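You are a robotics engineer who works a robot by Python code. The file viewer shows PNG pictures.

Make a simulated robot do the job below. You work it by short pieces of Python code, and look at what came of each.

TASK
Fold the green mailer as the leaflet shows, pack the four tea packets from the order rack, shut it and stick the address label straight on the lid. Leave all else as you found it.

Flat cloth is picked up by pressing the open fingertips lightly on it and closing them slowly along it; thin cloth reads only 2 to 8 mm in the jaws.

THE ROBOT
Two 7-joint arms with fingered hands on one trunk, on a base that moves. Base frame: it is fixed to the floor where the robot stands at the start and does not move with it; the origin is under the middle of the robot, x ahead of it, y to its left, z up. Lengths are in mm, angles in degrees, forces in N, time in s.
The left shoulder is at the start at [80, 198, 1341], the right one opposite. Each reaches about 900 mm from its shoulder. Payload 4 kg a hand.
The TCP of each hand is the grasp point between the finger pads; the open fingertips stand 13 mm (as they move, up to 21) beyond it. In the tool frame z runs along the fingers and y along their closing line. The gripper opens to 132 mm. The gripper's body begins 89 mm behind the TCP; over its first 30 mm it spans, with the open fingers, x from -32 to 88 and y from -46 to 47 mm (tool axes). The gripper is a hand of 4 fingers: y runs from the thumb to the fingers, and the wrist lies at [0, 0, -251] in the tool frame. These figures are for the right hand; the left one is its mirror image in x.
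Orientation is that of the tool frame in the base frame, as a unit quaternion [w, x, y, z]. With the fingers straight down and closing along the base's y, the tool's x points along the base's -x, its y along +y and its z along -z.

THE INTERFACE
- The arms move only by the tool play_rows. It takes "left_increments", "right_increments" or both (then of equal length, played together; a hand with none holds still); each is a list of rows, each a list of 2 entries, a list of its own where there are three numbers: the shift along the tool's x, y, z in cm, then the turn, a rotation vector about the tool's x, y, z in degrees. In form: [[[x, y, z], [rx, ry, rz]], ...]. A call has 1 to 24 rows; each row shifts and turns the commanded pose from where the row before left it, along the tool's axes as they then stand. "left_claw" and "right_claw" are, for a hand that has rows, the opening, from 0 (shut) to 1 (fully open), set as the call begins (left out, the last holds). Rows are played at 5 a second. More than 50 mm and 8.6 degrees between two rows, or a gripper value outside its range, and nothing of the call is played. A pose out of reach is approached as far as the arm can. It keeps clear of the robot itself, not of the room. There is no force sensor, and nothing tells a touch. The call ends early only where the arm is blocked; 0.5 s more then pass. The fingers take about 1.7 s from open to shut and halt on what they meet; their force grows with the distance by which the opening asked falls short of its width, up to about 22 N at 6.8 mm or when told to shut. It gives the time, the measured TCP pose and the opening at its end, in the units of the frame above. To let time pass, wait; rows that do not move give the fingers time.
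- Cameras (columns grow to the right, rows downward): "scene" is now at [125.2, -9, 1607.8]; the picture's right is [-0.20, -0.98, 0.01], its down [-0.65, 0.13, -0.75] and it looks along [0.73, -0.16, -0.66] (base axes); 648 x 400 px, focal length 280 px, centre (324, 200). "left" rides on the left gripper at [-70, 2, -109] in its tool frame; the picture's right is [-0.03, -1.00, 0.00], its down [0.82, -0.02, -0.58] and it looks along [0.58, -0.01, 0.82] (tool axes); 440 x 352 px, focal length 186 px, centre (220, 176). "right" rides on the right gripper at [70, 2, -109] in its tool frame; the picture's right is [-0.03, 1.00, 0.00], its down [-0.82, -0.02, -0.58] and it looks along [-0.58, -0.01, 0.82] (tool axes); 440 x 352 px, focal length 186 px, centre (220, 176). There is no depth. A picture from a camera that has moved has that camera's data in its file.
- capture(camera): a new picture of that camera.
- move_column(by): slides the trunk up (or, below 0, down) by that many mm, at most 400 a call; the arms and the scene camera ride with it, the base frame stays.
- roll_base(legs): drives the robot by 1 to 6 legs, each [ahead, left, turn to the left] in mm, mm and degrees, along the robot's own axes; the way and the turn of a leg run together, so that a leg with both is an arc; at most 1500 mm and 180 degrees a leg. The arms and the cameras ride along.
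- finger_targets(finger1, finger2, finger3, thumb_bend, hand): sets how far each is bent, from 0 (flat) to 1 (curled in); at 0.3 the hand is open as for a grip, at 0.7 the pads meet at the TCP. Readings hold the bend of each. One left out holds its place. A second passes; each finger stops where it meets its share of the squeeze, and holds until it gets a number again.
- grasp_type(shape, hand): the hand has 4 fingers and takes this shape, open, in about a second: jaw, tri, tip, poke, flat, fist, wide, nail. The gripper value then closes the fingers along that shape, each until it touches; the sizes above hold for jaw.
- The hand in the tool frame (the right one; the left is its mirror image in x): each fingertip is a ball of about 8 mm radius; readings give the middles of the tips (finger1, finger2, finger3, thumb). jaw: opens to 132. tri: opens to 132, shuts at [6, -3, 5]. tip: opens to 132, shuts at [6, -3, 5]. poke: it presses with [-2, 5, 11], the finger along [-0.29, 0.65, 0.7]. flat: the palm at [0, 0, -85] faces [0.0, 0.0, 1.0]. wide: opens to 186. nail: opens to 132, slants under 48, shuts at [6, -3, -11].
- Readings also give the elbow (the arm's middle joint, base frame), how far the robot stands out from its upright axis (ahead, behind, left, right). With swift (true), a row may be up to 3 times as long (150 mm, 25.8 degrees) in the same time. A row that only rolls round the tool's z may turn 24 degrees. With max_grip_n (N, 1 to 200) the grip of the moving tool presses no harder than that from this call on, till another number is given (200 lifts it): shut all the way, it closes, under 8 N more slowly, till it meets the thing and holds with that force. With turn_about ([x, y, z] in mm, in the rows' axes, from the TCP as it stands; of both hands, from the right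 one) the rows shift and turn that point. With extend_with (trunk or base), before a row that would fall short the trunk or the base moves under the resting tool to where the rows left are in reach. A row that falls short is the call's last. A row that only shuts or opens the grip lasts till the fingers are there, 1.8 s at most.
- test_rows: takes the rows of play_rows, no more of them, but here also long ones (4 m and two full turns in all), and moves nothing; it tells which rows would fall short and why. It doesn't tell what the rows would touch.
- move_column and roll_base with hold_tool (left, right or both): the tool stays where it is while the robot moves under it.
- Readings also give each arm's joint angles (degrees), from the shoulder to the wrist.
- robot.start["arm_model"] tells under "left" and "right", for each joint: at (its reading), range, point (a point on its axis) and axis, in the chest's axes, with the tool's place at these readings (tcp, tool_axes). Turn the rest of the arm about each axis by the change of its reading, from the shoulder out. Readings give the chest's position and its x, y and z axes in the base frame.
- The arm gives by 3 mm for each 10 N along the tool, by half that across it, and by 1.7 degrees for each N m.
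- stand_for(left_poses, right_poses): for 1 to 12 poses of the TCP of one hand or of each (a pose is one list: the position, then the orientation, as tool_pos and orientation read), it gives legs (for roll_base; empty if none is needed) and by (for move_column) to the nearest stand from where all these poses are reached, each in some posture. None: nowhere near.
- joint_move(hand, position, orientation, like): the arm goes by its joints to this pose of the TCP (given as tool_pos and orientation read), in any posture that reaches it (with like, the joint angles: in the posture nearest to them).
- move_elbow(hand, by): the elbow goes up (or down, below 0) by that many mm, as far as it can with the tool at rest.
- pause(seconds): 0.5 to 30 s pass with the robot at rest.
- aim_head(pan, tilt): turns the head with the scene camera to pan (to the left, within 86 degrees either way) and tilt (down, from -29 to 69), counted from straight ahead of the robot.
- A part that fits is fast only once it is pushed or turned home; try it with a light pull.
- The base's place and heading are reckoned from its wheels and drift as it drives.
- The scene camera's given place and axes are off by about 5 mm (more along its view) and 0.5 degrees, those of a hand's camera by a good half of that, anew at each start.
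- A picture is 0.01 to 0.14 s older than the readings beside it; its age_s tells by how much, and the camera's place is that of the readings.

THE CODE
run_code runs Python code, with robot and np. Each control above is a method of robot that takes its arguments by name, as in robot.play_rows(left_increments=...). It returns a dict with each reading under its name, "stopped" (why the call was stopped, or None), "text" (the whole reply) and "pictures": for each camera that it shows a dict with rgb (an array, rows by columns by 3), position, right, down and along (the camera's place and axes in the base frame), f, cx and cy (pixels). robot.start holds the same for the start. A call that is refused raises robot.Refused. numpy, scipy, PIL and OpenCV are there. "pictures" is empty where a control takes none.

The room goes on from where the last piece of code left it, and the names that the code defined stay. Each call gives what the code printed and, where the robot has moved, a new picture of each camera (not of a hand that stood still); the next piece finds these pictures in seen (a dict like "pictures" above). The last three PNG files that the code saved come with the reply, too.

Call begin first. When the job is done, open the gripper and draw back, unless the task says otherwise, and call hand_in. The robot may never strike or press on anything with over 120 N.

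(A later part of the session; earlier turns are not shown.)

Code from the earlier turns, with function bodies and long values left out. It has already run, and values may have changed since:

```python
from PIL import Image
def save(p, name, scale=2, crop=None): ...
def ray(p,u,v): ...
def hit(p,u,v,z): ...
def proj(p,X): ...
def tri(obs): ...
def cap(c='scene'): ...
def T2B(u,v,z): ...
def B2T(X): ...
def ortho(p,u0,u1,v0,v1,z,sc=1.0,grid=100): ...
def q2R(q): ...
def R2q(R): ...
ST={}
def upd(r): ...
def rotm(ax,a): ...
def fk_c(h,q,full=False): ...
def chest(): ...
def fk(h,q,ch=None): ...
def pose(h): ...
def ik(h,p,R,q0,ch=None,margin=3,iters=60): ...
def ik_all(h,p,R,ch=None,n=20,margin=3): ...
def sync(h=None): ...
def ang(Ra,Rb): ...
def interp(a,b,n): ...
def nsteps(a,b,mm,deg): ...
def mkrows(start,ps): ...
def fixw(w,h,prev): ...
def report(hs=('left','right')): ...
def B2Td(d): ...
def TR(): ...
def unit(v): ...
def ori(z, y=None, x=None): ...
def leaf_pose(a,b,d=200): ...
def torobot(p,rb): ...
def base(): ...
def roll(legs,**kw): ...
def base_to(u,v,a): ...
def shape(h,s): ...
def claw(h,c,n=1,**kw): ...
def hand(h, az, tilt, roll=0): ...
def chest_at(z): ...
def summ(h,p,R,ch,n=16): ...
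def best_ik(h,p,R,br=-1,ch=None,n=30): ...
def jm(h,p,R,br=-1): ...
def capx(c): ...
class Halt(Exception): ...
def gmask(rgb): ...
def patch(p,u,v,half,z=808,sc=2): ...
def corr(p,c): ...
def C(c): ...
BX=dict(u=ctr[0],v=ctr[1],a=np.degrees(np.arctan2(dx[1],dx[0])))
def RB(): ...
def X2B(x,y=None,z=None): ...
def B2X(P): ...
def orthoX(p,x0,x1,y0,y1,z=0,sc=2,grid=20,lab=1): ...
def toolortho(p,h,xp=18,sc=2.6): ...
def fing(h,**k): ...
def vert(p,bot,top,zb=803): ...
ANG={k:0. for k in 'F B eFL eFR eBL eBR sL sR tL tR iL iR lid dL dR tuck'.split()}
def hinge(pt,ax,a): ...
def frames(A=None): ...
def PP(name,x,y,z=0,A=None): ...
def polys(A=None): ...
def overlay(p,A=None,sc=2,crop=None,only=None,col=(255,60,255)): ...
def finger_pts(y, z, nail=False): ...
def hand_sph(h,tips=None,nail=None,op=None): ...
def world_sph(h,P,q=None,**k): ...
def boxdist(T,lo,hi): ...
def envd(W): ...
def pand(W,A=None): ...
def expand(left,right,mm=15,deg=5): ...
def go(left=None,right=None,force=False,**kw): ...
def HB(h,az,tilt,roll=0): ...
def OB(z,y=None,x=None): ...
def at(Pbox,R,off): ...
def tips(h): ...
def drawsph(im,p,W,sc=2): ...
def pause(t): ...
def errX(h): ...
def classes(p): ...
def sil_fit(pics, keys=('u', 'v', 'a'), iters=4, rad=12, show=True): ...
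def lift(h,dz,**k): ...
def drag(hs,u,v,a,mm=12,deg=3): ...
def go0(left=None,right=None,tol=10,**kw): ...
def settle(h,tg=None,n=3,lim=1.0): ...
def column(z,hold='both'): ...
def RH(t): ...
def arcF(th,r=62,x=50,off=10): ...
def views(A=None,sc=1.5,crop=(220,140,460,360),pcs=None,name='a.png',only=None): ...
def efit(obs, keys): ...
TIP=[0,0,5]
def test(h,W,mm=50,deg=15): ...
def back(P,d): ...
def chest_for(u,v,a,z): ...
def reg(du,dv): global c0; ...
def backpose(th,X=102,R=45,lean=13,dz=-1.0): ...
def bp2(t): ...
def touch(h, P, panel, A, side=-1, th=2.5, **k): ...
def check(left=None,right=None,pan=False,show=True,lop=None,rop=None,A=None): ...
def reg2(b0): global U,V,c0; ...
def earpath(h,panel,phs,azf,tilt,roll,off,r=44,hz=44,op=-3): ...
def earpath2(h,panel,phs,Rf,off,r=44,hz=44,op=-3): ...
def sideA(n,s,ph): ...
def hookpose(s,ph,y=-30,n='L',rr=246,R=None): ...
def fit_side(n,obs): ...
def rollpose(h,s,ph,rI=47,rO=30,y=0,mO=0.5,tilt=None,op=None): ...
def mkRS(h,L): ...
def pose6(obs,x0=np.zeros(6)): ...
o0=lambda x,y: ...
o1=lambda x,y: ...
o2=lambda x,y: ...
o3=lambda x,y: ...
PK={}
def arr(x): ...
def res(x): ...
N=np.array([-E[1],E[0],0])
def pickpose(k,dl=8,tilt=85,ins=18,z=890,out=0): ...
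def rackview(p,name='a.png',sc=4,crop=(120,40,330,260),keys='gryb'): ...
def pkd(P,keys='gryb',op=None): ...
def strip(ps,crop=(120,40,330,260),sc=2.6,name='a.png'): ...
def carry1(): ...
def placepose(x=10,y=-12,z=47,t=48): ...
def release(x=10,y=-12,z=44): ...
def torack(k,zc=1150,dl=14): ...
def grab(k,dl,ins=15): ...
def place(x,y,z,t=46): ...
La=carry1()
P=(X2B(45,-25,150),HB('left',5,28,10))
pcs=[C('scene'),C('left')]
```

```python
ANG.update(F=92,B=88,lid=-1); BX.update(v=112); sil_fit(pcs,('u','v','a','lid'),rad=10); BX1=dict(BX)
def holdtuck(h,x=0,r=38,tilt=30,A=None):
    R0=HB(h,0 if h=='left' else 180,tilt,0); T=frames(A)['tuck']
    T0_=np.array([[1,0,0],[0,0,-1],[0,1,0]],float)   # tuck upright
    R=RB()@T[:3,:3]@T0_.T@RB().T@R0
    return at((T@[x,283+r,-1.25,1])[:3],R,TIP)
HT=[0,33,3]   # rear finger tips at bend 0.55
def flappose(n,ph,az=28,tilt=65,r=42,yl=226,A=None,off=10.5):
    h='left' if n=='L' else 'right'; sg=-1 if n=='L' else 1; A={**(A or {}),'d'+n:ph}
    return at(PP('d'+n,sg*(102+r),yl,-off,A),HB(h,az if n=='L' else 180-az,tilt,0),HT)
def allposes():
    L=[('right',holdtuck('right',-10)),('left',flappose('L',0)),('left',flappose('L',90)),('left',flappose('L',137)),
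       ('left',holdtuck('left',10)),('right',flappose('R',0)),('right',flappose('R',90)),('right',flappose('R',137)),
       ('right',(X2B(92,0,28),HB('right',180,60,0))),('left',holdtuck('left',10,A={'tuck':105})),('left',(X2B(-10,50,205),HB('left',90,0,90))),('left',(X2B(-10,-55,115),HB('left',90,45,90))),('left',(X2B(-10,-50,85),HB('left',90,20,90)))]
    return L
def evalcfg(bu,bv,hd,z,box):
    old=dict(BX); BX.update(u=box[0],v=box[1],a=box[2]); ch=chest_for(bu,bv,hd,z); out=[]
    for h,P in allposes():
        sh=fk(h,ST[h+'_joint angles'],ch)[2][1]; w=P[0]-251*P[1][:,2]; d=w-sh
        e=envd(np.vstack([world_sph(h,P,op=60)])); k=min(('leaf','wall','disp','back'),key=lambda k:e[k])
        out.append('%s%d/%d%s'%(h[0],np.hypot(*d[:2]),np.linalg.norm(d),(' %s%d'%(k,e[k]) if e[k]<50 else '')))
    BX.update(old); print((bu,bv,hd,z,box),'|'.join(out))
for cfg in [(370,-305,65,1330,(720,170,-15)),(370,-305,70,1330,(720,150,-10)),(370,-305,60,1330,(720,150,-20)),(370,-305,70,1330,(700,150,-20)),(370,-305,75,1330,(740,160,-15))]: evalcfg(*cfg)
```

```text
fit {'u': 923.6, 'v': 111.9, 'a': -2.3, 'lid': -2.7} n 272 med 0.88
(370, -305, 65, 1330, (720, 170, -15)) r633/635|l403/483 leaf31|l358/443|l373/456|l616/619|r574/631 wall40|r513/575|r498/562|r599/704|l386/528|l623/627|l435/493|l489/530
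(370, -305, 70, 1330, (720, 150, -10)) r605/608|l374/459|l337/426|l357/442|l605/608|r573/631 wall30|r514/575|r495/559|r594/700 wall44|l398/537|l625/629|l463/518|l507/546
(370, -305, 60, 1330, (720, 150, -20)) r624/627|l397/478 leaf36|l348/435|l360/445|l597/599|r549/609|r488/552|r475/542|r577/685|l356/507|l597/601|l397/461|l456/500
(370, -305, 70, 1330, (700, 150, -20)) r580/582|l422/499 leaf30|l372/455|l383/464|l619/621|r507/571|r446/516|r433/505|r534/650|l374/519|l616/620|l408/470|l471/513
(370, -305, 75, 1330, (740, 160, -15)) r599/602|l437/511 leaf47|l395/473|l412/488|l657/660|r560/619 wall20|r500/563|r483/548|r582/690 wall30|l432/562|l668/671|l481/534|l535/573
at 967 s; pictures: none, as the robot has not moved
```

```python
evalcfg(370,-305,65,1250,(705,150,-18))
b=base()
WL=[(X2B(30,-60,230),HB('left',0,35,5)),(T2B(b[0]+530,b[1]+80,1080),hand('left',-10,35,0))]
WR=[(T2B(b[0]+550,b[1]-230,1060),hand('right',5,30,0))]
check(left=WL,right=WR,pan=True); go(left=WL,right=WR,lc=0.3)
roll([[-130,-30,0]]); roll([[0,-85,0]])
upd(robot.aim_head(pan=-15,tilt=48))
roll([[0,0,65-base()[2]]])
print(np.round(B2T(pose('left')[0])),np.round(B2T(pose('right')[0])))
ps=C('scene'); Image.fromarray(overlay(ps,sc=2)).save('a.png')
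```

```text
(370, -305, 65, 1250, (705, 150, -18)) r603/604|l396/437 leaf37|l348/392|l360/403|l599/600|r534/564|r473/506|r459/493|r561/631|l361/457|l601/601|l405/433|l462/479
check {} ik {'left': 0.3, 'right': 0.2} {'left': [-14, -30, 95, 71, 42, -126, 138], 'right': [4, -23, 95, 59, 50, -127, 127]}
left T [ 918.17 -196.44 1078.1 ] err [ 3.54  0.63 -1.9 ] rot 0.4 open 38.3 q [-15, -27, 96, 70, 44, -131, 142]
right T [ 936.59 -504.43 1058.9 ] err [ 1.96  2.64 -1.1 ] rot 0.8 open 39.2 q [5, -19, 94, 61, 56, -135, 132]
stopped None base [ 248.51 -305.23   -1.63]
stopped None base [ 246.42 -387.77   -1.23]
stopped None base [ 248.94 -391.38   63.57]
[ 400.  131. 1079.] [ 686.   19. 1062.]
at 979 s; pictures: scene, right, left, a.png
```

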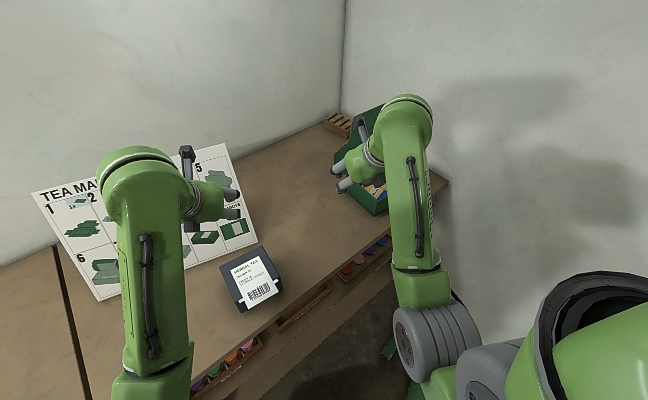

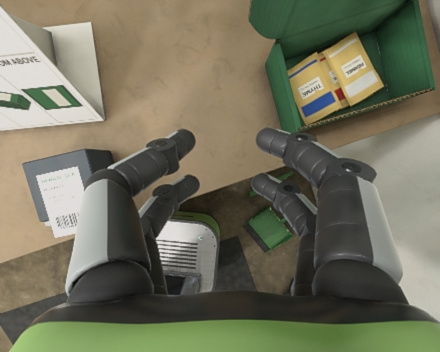

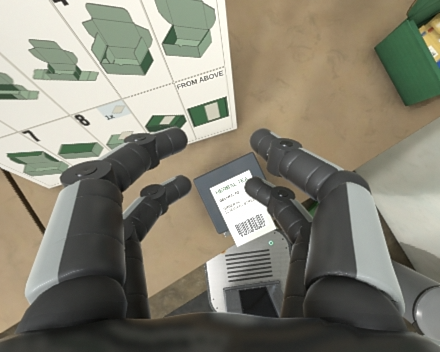

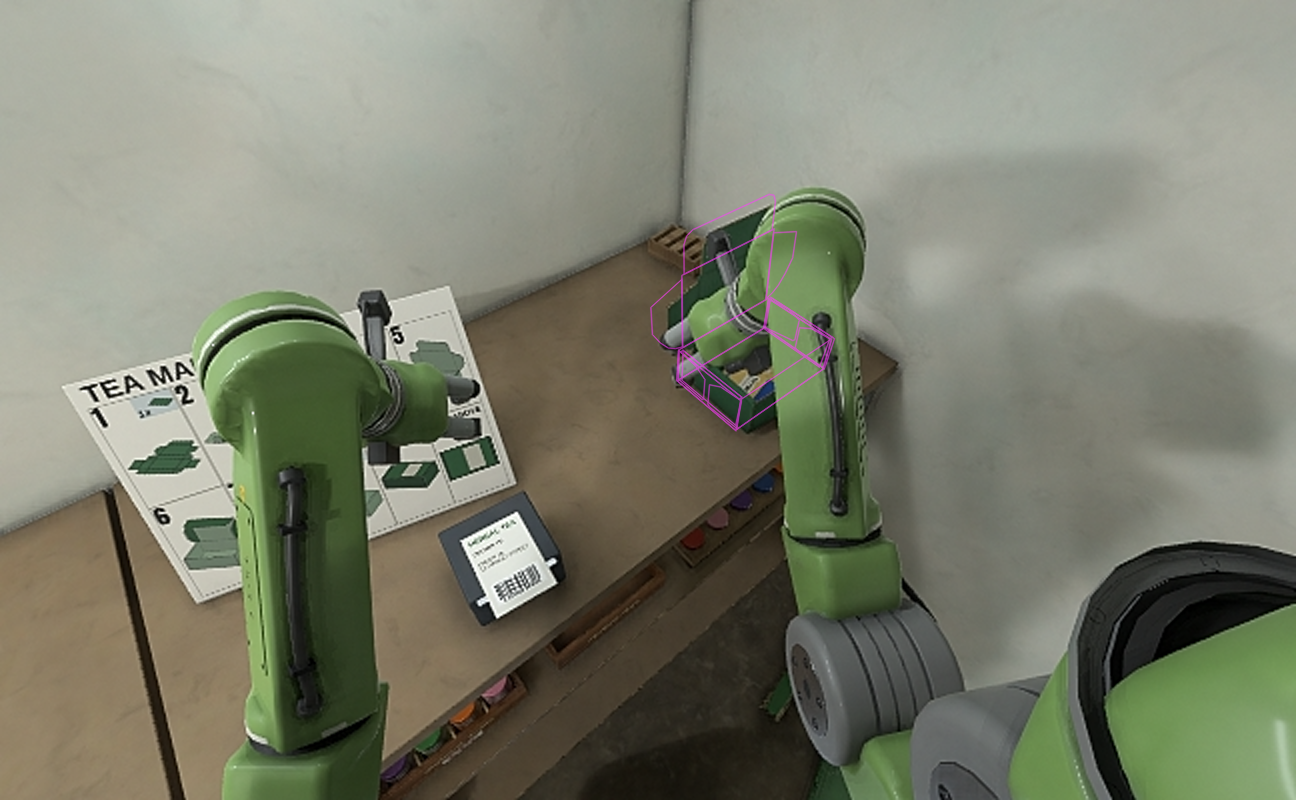

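```python
P=(T2B(740,0,1040),hand('right',50,50,0)); check(right=P,pan=True); go(right=P)
pcs=[C('scene'),C('left'),C('right')]
sil_fit(pcs,('u','v','a','lid'),rad=20,iters=6); views(pcs=pcs,crop=(300,80,480,240))
```

```text
check {} ik {'right': 0.0} {'right': [4, -31, 74, 92, 25, -103, 129]}
right T [ 740.9     0.62 1038.3 ] err [ 0.9   0.62 -1.7 ] rot 0.4 open 39.2 q [5, -34, 75, 93, 25, -102, 128]
fit {'u': 934.6, 'v': 87.8, 'a': -4.0, 'lid': -24.8} n 455 med 0.54
at 981 s; pictures: scene, right, a.png
```

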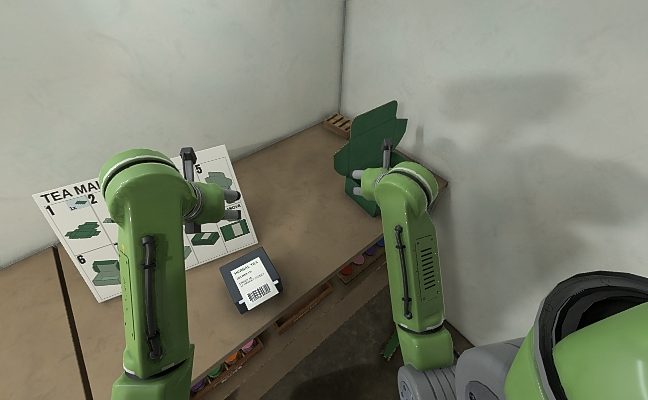

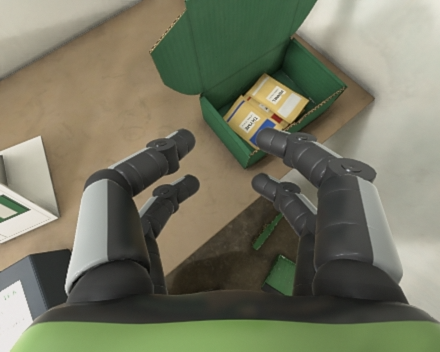

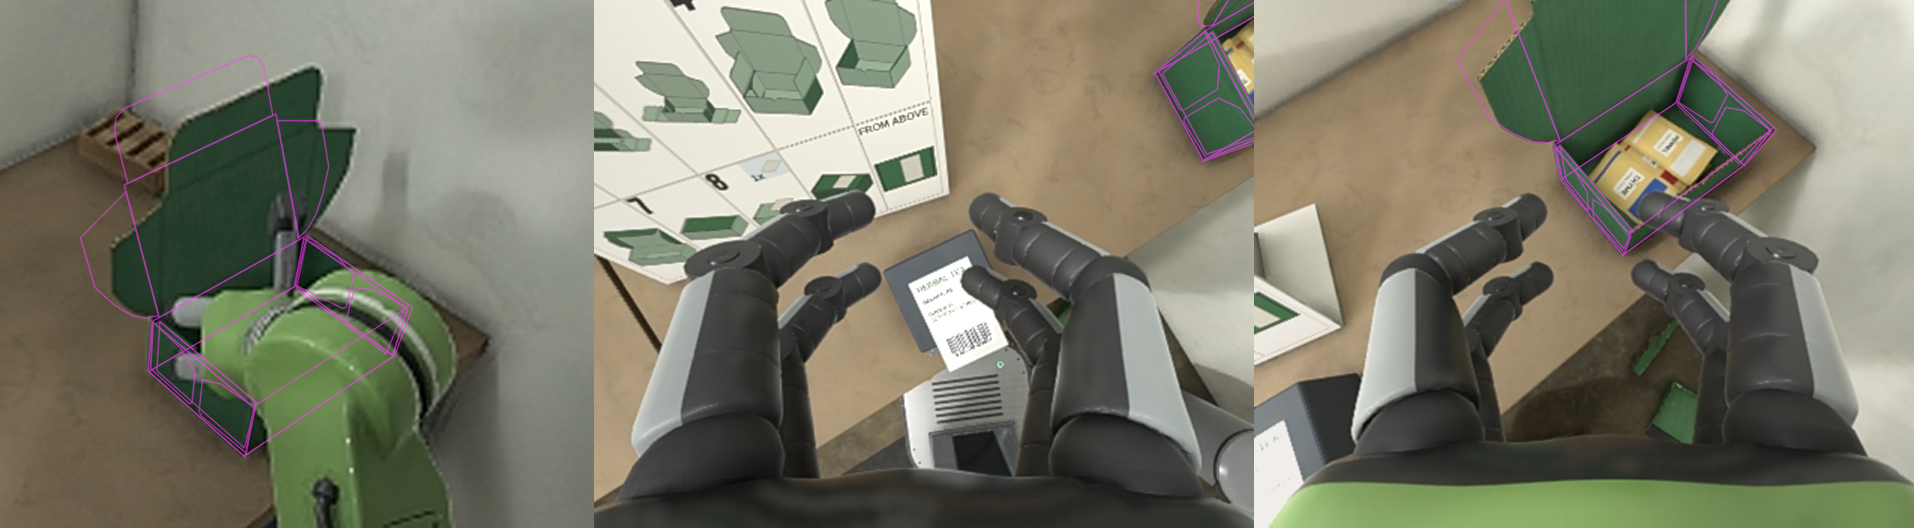

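```python
ANG.update(lid=-2.5); sil_fit(pcs,('u','v','a'),rad=6,iters=3); reg2(BX1); print(base())
views(pcs=pcs,crop=(300,80,480,240))
print('bench corner',B2T(hit(pcs[2],(1816-1254)/1.5,147/1.5,802)),B2T(hit(pcs[2],(1520-1254)/1.5,415/1.5,802)))
Image.fromarray(ortho(pcs[2],200,1200,-700,100,5,0.6)).save('b.png')
```

```text
fit {'u': 934.9, 'v': 87.1, 'a': -4.2} n 504 med 0.61
[ 253.94 -388.53   65.47]
bench corner [1139.63  -10.31  802.  ] [586.13 -27.36 802.  ]
at 981 s; pictures: a.png, b.png
```

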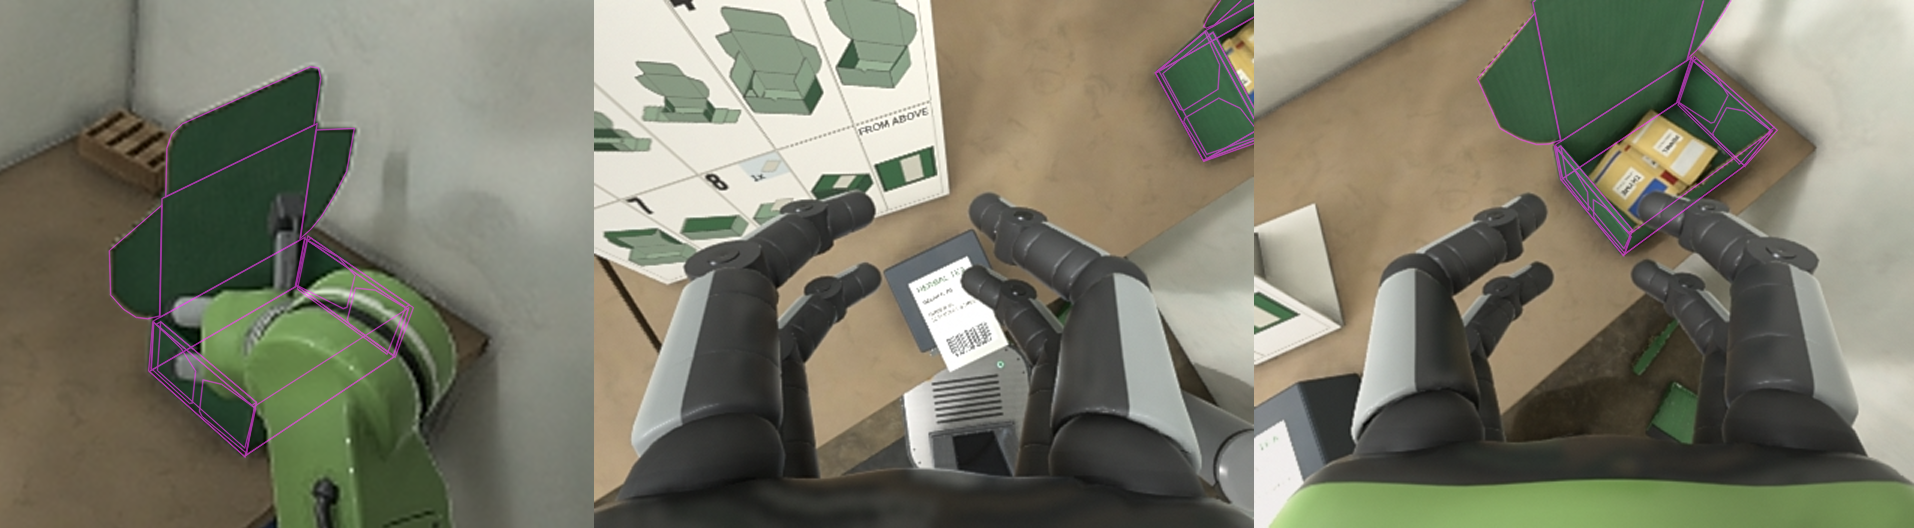

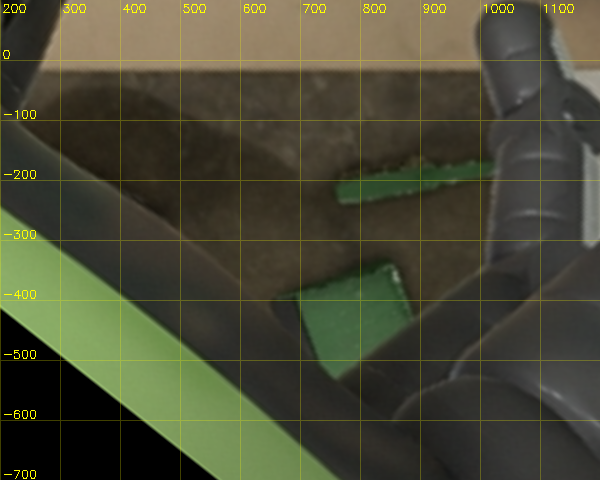

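```python
base_to(368,-305,65.5)
pcs=[C('scene'),C('left'),C('right')]; sil_fit(pcs,('u','v','a'),rad=8,iters=4); print(BX); reg2(BX1); print(base())
Rv=HB('right',180,0,-90)
W=[(T2B(930,50,1000),hand('right',90,25,0)),at([108,-15,125],HB('right',150,6,-70),TIP),at([108,-15,100],Rv,TIP),at([108,-15,45],Rv,TIP)]
check(right=W,pan=True); test('right',W)
Rf=HB('right',90,0,90)
W2=[(T2B(930,50,1000),hand('right',60,20,20)),at([40,-72,125],HB('right',0,0,0),TIP),at([40,-72,40],HB('right',0,0,0),TIP)]
check(right=W2,pan=True); test('right',W2)
```

```text
stopped None base [ 368.92 -305.85   65.27]
fit {'u': 923.2, 'v': 109.9, 'a': -2.3} n 580 med 0.99
{'u': 923.1677306579131, 'v': 109.92115058816542, 'a': -2.293975013225885}
[ 369.2  -303.75   65.25]
check {'r.wall': 16, 'r.eBR': 7} ik {'right': 0.3} {'right': [24, 58, -6, 47, 43, -123, -93]}
every row is in reach
check {'r.table': 33} ik {'right': 18.7} {'right': [23, 14, 75, 3, 36, -112, 171]}
right hand would fall short: row 7, 8 (row 7: joint 4, 7 at its end (1 is at the shoulder); short by 6.0 mm and 6.0 degrees; another posture of the arm reaches the last pose; with extend_with the robot looks for a place from which the rows are in reach)
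at 983 s; pictures: scene, right, left
```

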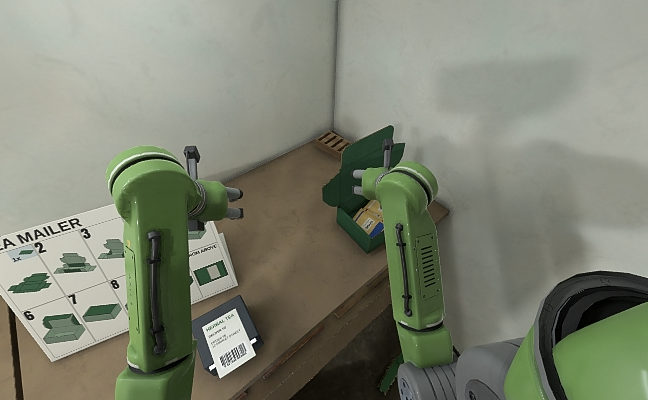

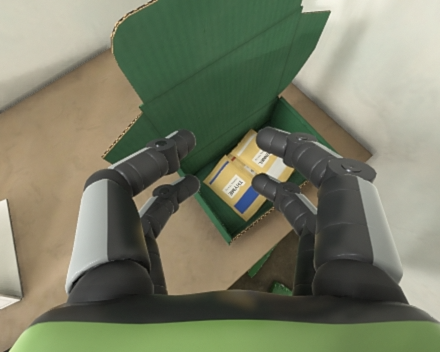

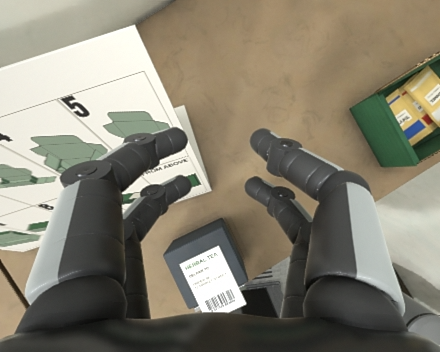

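```python
W=[(T2B(850,70,1000),hand('right',70,20,-30)),(T2B(825,90,950),hand('right',90,5,-100)),at([-108,-15,110],Rv,TIP)]
W=[(T2B(850,70,1000),hand('right',80,20,30)),at([-108,-15,110],Rv,TIP)]
check(right=W+[at([-108,-15,45],Rv,TIP)],pan=True); test('right',W+[at([-108,-15,45],Rv,TIP)])
print(np.round(TR().T@Rv,2))
```

```text
check {'r.body': -28} ik {'right': 247.8} {'right': [26, -66, 95, 43, 73, -41, 172]}
right hand would fall short: row 6, 7, 8, 9, 10, 11, 12, 13, 14, 15 (row 6: joint 3, 7 at its end (1 is at the shoulder); short by 8.0 mm and 14.0 degrees; another posture of the arm reaches the last pose; with extend_with the robot looks for a place from which the rows are in reach)
[[-0.04 -1.    0.  ]
 [-1.    0.04  0.  ]
 [ 0.    0.   -1.  ]]
at 983 s; pictures: scene
```

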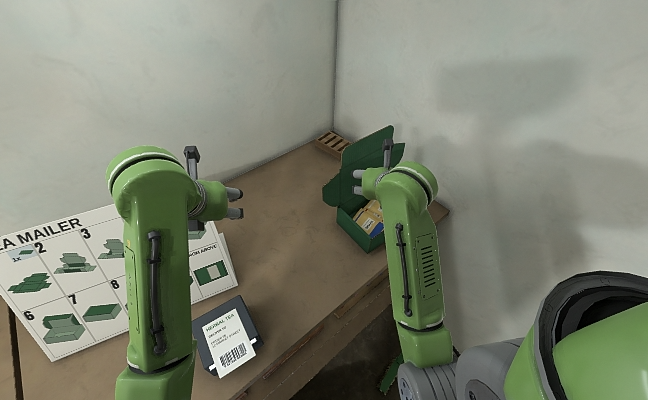

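```python
W=[(T2B(850,60,1000),hand('right',80,25,-30)),(T2B(835,60,970),hand('right',90,10,-90)),(T2B(820,80,940),hand('right',240,0,0)),at([-108,-15,110],Rv,TIP)]
mn=check(right=W+[at([-108,-15,45],Rv,TIP)],pan=True); test('right',W+[at([-108,-15,45],Rv,TIP)])
go(right=W,deg=8); settle('right')
pcs=[C('scene'),C('left'),C('right')]; sil_fit(pcs,('u','v','a'),rad=6,iters=3); views(pcs=pcs,crop=(280,100,460,270))
```

```text
check {} ik {'right': 0.3} {'right': [5, 9, 41, 64, 64, -152, -54]}
every row is in reach
right T [814.72 103.76 922.3 ] err [-0.34  2.53  2.3 ] rot 0.0 open 39.2 q [6, 2, 65, 46, 61, -148, -58]
fit {'u': 924.7, 'v': 113.7, 'a': -2.5} n 589 med 0.81
at 992 s; pictures: scene, right, a.png
```

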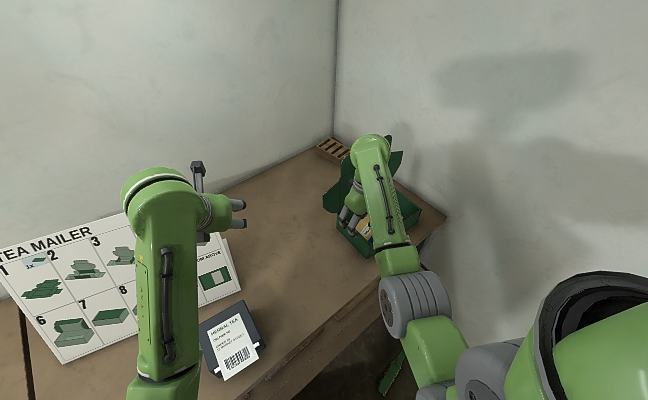

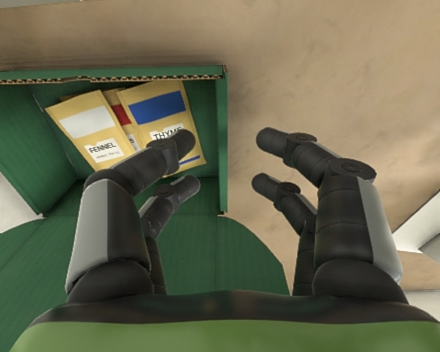

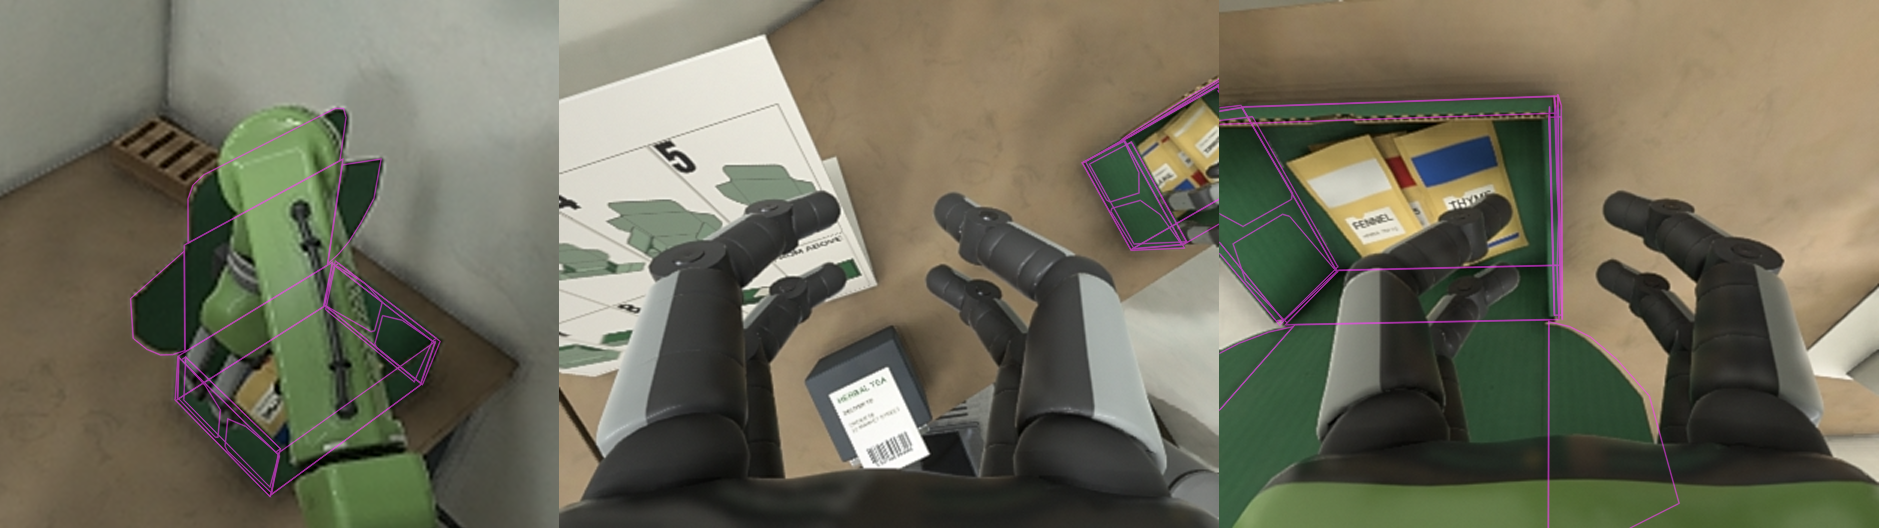

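```python
P=(T2B(400,230,1130),hand('left',55,40,0)); check(left=P,pan=True); go(left=P)
Rv=HB('right',180,0,-90)
go(right=at([-108,-15,46],Rv,TIP),mm=10); settle('right')
claw('right',0,6,max_grip_n=12); print(np.round(tips('right'),1))
drag(['right'],710,150,-17,mm=8)
pcs=[C('scene'),C('left'),C('right')]; sil_fit(pcs,('u','v','a'),rad=6,iters=3); views(pcs=pcs,crop=(220,100,420,290))
```

```text
check {} ik {'left': 0.0} {'left': [5, -40, 95, 89, 60, -133, 130]}
left T [ 396.83  231.42 1131.8 ] err [-3.17  1.42  1.8 ] rot 0.3 open 38.3 q [5, -34, 93, 92, 67, -144, 139]
right T [815.72 103.14 856.2 ] err [-0.47 -0.29  0.2 ] rot 0.3 open 39.2 q [6, 2, 57, 49, 52, -137, -66]
[[-117.7  -33.3   45.1]
 [-117.9    2.3   45.5]
 [ -97.2    2.5   46.8]
 [ -97.7  -34.3   45.9]]
right T [600.72 165.6  855.6 ] err [-1.61 -1.63 -0.4 ] rot 0.5 open 7.2 q [-22, -1, 65, 41, 49, -132, -28]
fit {'u': 710.0, 'v': 147.7, 'a': -18.6} n 387 med 0.66
at 1005 s; pictures: scene, right, left, a.png
```

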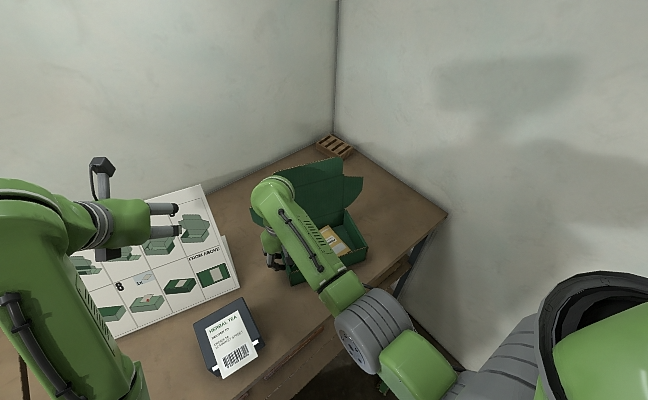

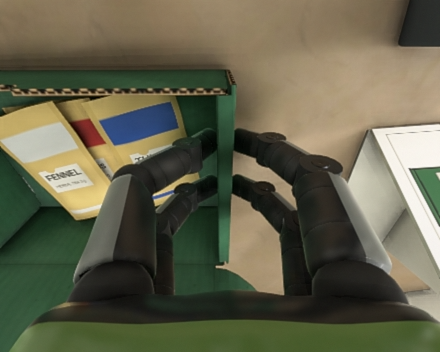

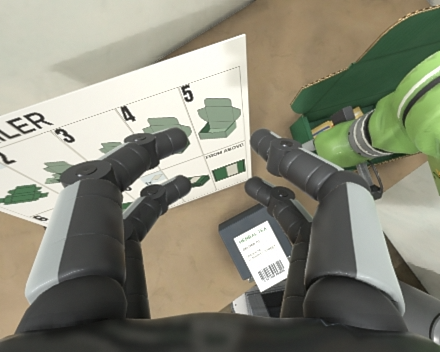

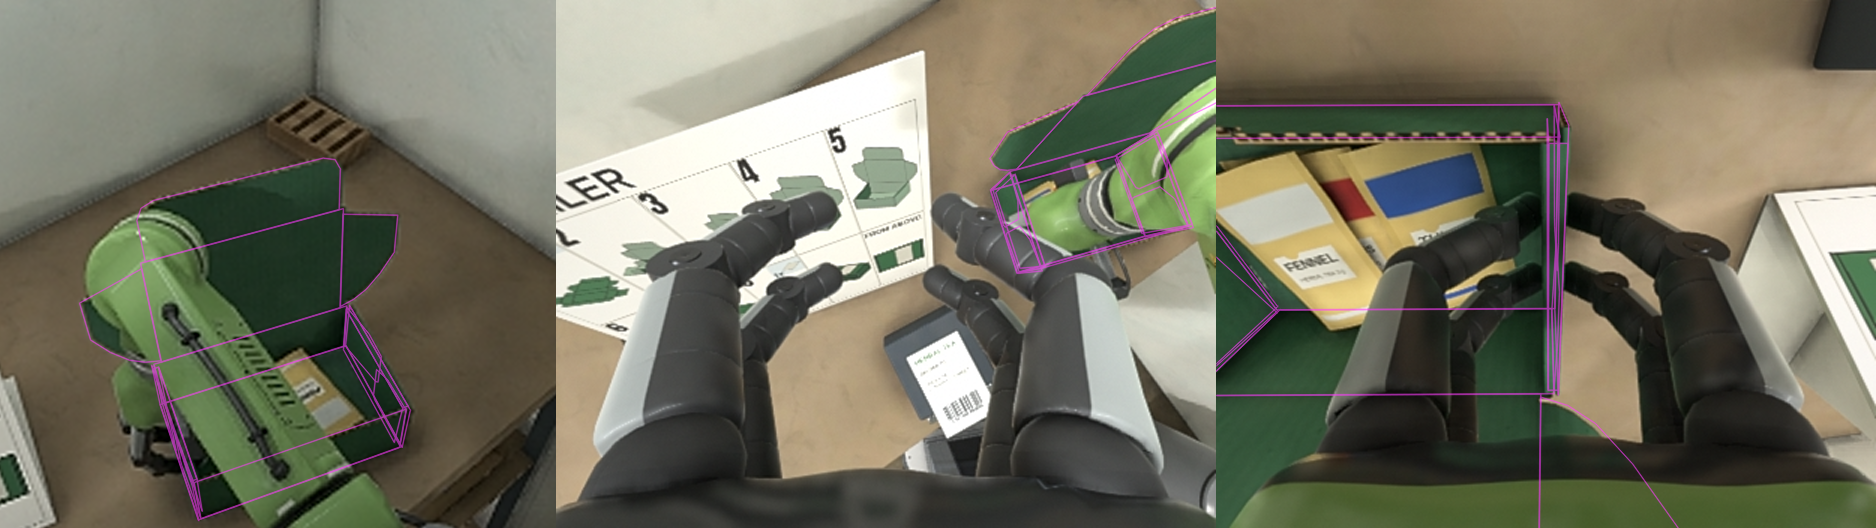

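```python
claw('right',0.3,3,max_grip_n=200); lift('right',85,mm=12)
PH=holdtuck('right',-25,r=28)
W=[(X2B(-40,-50,220),HB('right',225,0,0)),(X2B(10,-20,310),HB('right',180,25,0)),back(PH,85)]
check(right=W+[PH],pan=True); test('right',W+[PH])
go(right=W,deg=8); settle('right')
pcs=[C('scene'),C('left'),C('right')]; sil_fit(pcs,('u','v','a'),rad=6,iters=3); views(pcs=pcs,crop=(220,100,420,290))
```

```text
right T [600.59 165.12 941.5 ] err [-1.74 -2.11  0.5 ] rot 0.6 open 39.6 q [-22, -1, 81, 32, 59, -146, -18]
check {} ik {'right': 29.0} {'right': [2, 46, 44, 21, 99, -155, 72]}
right hand would fall short: row 4, 5, 6, 7, 8, 9, 10, 11 (row 4: joint 3, 6 at its end (1 is at the shoulder); short by 27.0 mm and 11.0 degrees; another posture of the arm reaches the last pose; with extend_with the robot looks for a place from which the rows are in reach)
Traceback (most recent call last):
  File "code163", line 5, in <module>
    go(right=W,deg=8); settle('right')
    ~~^^^^^^^^^^^^^^^
  File "code25", line 108, in go
    if bad and not force: raise Halt('clearance '+str(bad))
                          ^^^^^^^^^^^^^^^^^^^^^^^^^^^^^^^^^
Halt: clearance {'r.reach': -29}
at 1008 s; pictures: scene, right
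```

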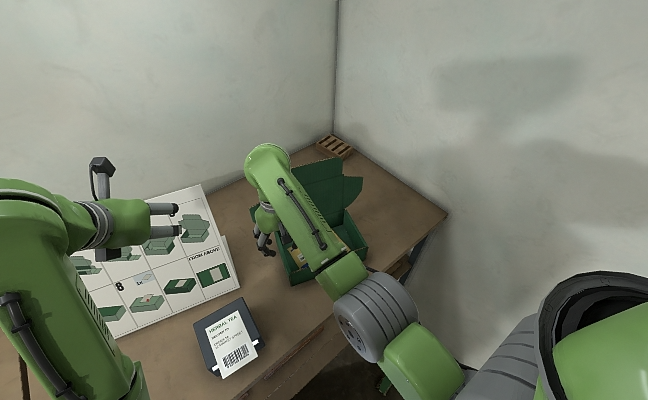

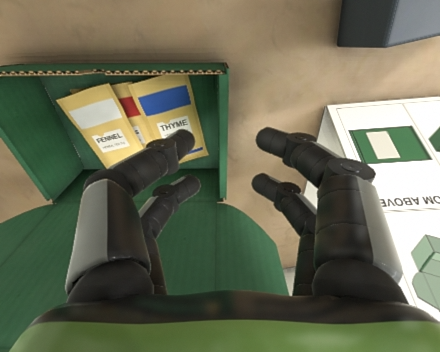

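```python
column(1370,hold='both'); sync(); print(ST['chest position'])
for t in (30,42):
    PH=holdtuck('right',-25,r=28,tilt=t)
    W=[(X2B(-50,-40,200),HB('right',120,20,-80)),(X2B(0,10,300),HB('right',150,t,-25)),back(PH,80)]
    check(right=W+[PH],pan=True); test('right',W+[PH])
for tl in (50,65):
    WL=[back(flappose('L',0,tilt=tl),40)]+[flappose('L',ph,tilt=tl) for ph in (0,45,90,137)]
    check(left=WL); test('left',WL)
```

```text
column None [279.7, -143.4, 1280.7]
left T [ 396.44  229.97 1131.2 ] err [-3.56 -0.03  1.2 ] rot 0.3 open 38.3 q [4, -36, 93, 93, 64, -141, 136]
right T [601.09 165.13 940.4 ] err [-1.24 -2.1  -0.6 ] rot 0.5 open 39.6 q [-22, -1, 80, 32, 57, -144, -19]
[279.7, -143.4, 1280.7]
check {'r.tuck': 10} ik {'right': 0.3} {'right': [2, 46, 48, 14, 92, -148, 65]}
every row is in reach
check {'r.tuck': 2} ik {'right': 0.3} {'right': [6, 46, 46, 11, 100, -143, 59]}
every row is in reach
check {'hands': -38} ik {'left': 0.2} {'left': [-15, -11, 49, 82, 60, -95, 83]}
left hand would fall short: row 9 (row 9: the arm would meet the other arm; short by 26.0 mm and 0.0 degrees; the last pose is in reach with the trunk moved by 50.0 mm; with extend_with the robot looks for a place from which the rows are in reach)
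check {'l.leaf': 28, 'hands': -28} ik {'left': 0.3} {'left': [-11, -15, 40, 88, 67, -77, 66]}
every row is in reach
at 1010 s; pictures: scene
```

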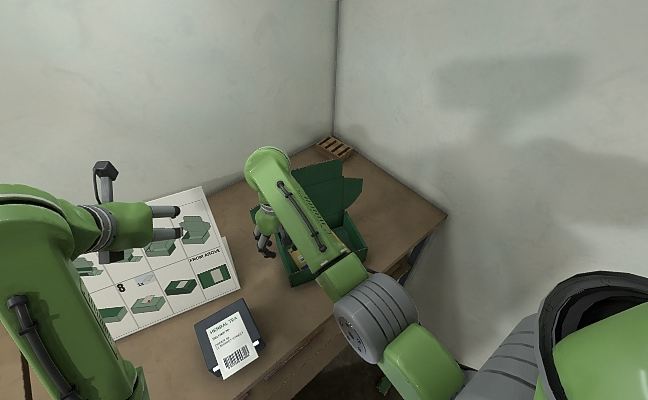

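```python
PH=holdtuck('right',-20,r=28,tilt=32)
W=[(X2B(-50,-40,200),HB('right',120,20,-80)),(X2B(0,5,310),HB('right',150,32,-25)),back(PH,85)]
check(right=W,pan=True)
go(right=W,deg=8); settle('right')
pcs=[C('scene'),C('left'),C('right')]; sil_fit(pcs,('u','v','a'),rad=6,iters=3); views(pcs=pcs,crop=(220,100,420,290))
```

```text
check {} ik {'right': 0.3} {'right': [7, 61, 42, 5, 102, -157, 69]}
right T [ 767.    229.46 1119.6 ] err [0.5  0.66 0.17] rot 0.3 open 39.6 q [8, 57, 47, 6, 108, -163, 75]
fit {'u': 710.1, 'v': 146.0, 'a': -18.2} n 902 med 0.96
at 1015 s; pictures: scene, right, a.png
```

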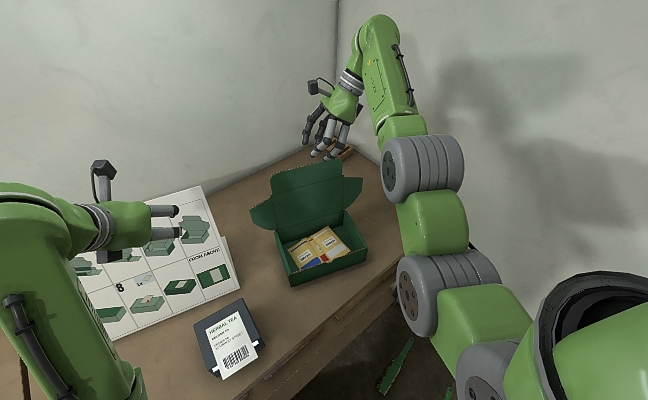

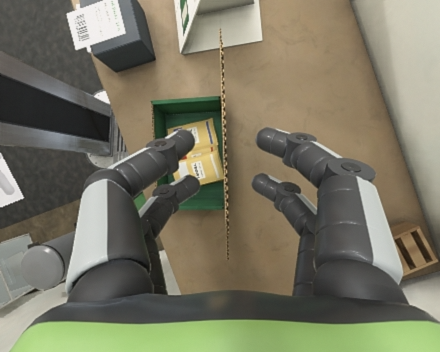

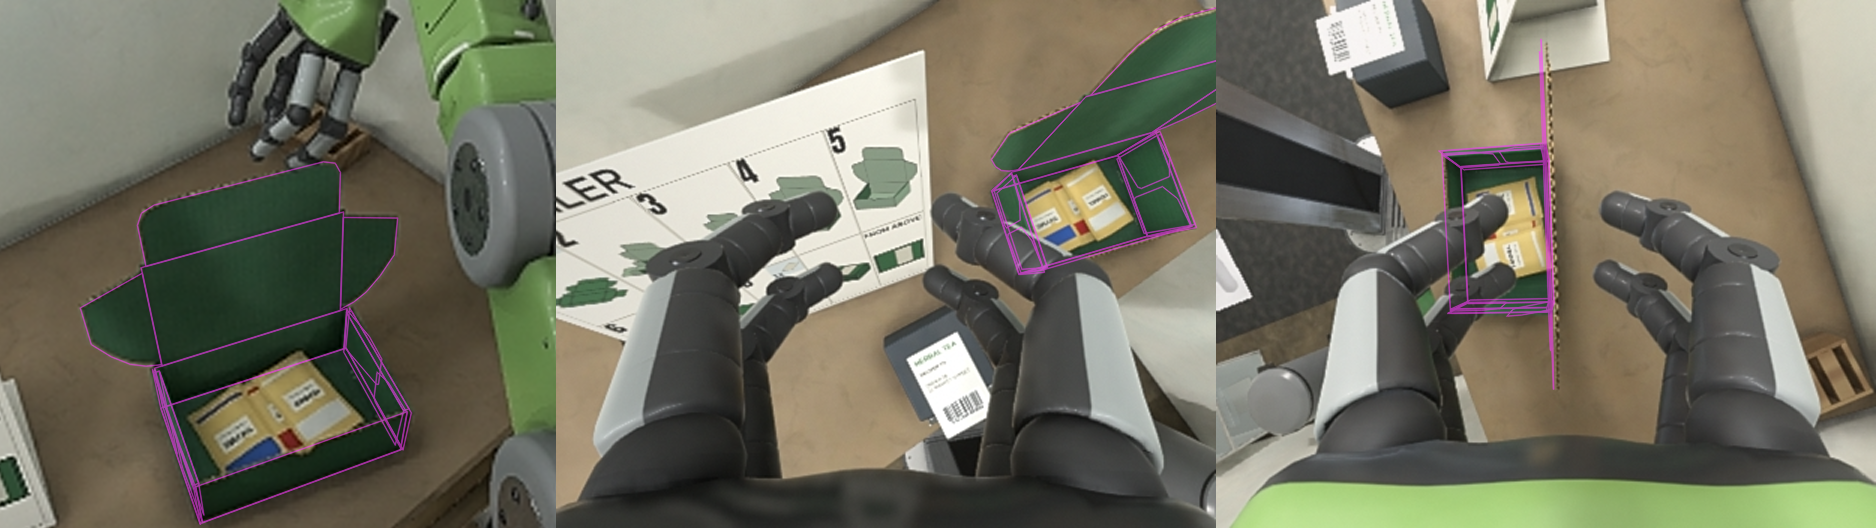

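```python
BX.update(v=147); ANG.update(lid=-3)
PH=holdtuck('right',-20,r=28,tilt=32)
go(right=PH,mm=10); settle('right'); claw('right',0,8,max_grip_n=200); print(np.round(tips('right'),1))
ANG.update(lid=-6); go(right=holdtuck('right',-20,r=28,tilt=32),mm=3); settle('right')
fing('left',finger1=0.55,finger2=0.55,finger3=0.2,thumb_bend=0.2)
ft=np.array(ST['left_fingertips']); HT=[0,ft[:2,1].mean(),ft[:2,2].mean()]; print(HT)
for ph,az in ((0,15),(30,20),(60,25),(90,28),(115,32),(137,35)):
    P=flappose('L',ph,az=az,tilt=68); W=world_sph('left',P); 
    print(ph,{k:v for k,v in pand(W,{'dL':ph}).items() if v[0]<20},{k:round(v) for k,v in envd(W).items() if v<60})
```

```text
right T [ 722.85  238.34 1048.2 ] err [ 0.82 -0.27  0.77] rot 0.2 open 39.6 q [4, 43, 48, 19, 101, -156, 72]
[[-36.7  96.5 246.4]
 [ -5.3  94.5 227.2]
 [ -6.   81.3 229.9]
 [-37.5  84.5 248.3]]
right T [ 724.43  247.19 1045.6 ] err [-0.4   0.08 -0.75] rot 0.3 open 0.0 q [3, 52, 38, 16, 99, -154, 70]
[0.55, 0.55, 0.45, 0.44] [[-18.3, 32.7, 5.5], [18.2, 33.2, 5.1], [18.7, -49.9, 6.0], [-19.4, -58.9, 5.7]]
[0, np.float64(32.95), np.float64(5.3)]
0 {'dL': (1.7, 0)} {'leaf': 12}
30 {'dL': (-1.0, 0)} {'leaf': 40}
60 {'dL': (-2.9, 0)} {}
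90 {'dL': (-3.8, 0)} {}
115 {'dL': (-3.5, 0)} {}
137 {'dL': (-2.6, 0)} {}
at 1025 s; pictures: scene, right, left
```

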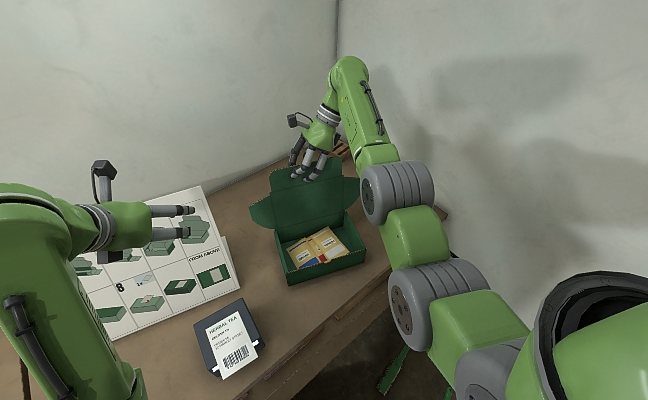

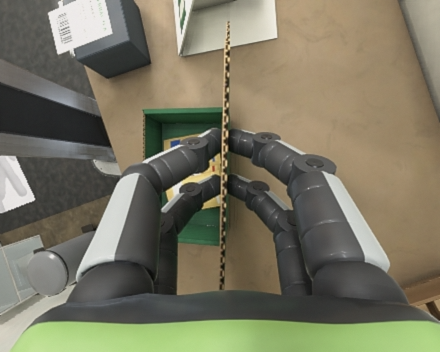

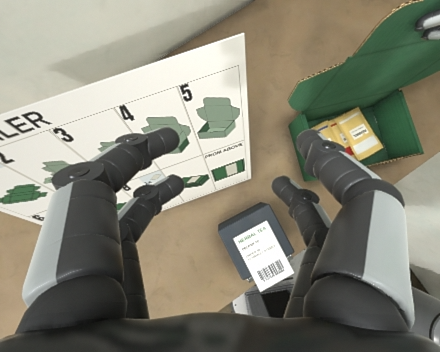

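```python
claw('left',0.4,3,max_grip_n=200)
fing('left',finger1=0.55,finger2=0.55,finger3=0.22,thumb_bend=0.22); pause(0.5); print(ST['left_fingertips'])
def flappath(n,L,tilt=68,r=42):
    h='left' if n=='L' else 'right'; out=[]
    for ph,az in L:
        P,i,loc=touch(h,flappose(n,ph,az=az,tilt=tilt,r=r),'d'+n,{'d'+n:ph}); W=world_sph(h,P); out.append(P)
        print(ph,i,np.round(loc),{k:v for k,v in pand(W,{'d'+n:ph}).items() if v[0]<20 and k!='d'+n},{k:round(v) for k,v in envd(W).items() if v<60})
    return out
FL=[(0,25),(15,25),(30,25),(45,26),(60,27),(75,28),(90,30),(105,32),(120,34),(130,35),(137,35)]
WF=flappath('L',FL)
P0=(WF[0][0]+RB()@[-6,14,0],WF[0][1]); Pa=(WF[0][0]+RB()@[-55,5,25],WF[0][1])
W=[(T2B(480,200,1060),hand('left',25,55,0)),Pa,P0]
check(left=W,pan=True); check(left=W+WF); test('left',W+WF)
```

```text
[0.55, 0.55, 0.36, 0.37] [[-17.6, 33.6, 4.9], [18.7, 33.6, 5.0], [18.5, -64.4, 5.0], [-18.3, -67.1, 6.3]]
[[-17.6, 33.6, 4.9], [18.7, 33.6, 5.0], [17.3, -71.2, 5.1], [-18.8, -76.7, 3.9]]
0 2 [-159.  250.] {} {'leaf': 27}
15 0 [-139.  243.] {} {'leaf': 38}
30 0 [-139.  243.] {} {'leaf': 44}
45 0 [-140.  243.] {} {'leaf': 53}
60 0 [-140.  243.] {} {}
75 0 [-142.  243.] {} {}
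90 0 [-143.  243.] {} {}
105 0 [-144.  243.] {} {}
120 0 [-145.  243.] {} {}
130 0 [-146.  243.] {} {}
137 0 [-146.  243.] {} {}
check {'l.leaf': -4} ik {'left': 0.3} {'left': [4, -4, 38, 74, 84, -87, 54]}
check {'l.leaf': -4} ik {'left': 0.3} {'left': [-14, -20, 42, 91, 58, -65, 68]}
every row is in reach
at 1029 s; pictures: scene, left
```

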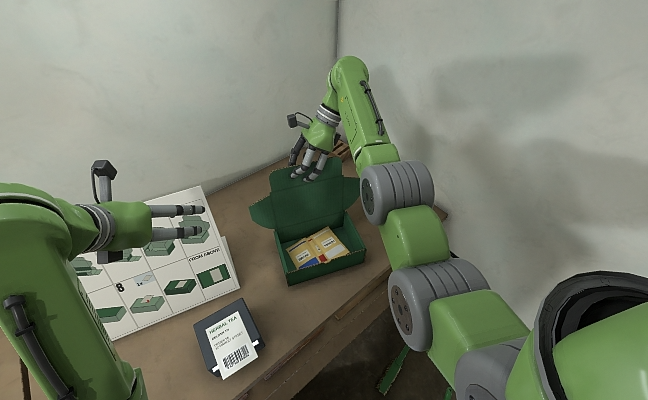

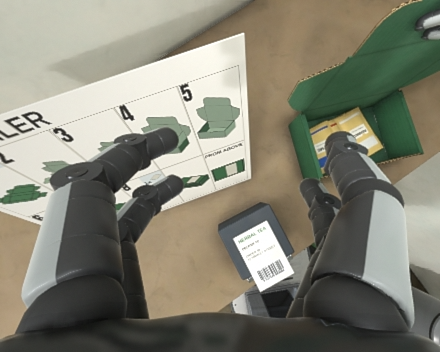

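```python
P0=(WF[0][0]+RB()@[2,8,0],WF[0][1]); Pa=(WF[0][0]+RB()@[4,8,75],WF[0][1]); Pb=(WF[0][0]+RB()@[0,-50,85],WF[0][1])
W=[(T2B(470,170,1110),hand('left',35,52,0)),Pb,Pa,P0]
mn=check(left=W,pan=True); test('left',W+WF)
if min(mn.values())>3:
    go(left=W); settle('left'); pcs=views(crop=(200,110,400,300))
```

```text
check {'l.leaf': 22, 'l.dL': 5} ik {'left': 0.3} {'left': [2, -4, 36, 77, 83, -86, 55]}
every row is in reach
left T [608.36 257.42 957.8 ] err [ 0.55 -2.55 -0.48] rot 0.4 open 103.4 q [1, -8, 42, 77, 82, -86, 57]
at 1034 s; pictures: scene, left, a.png
```

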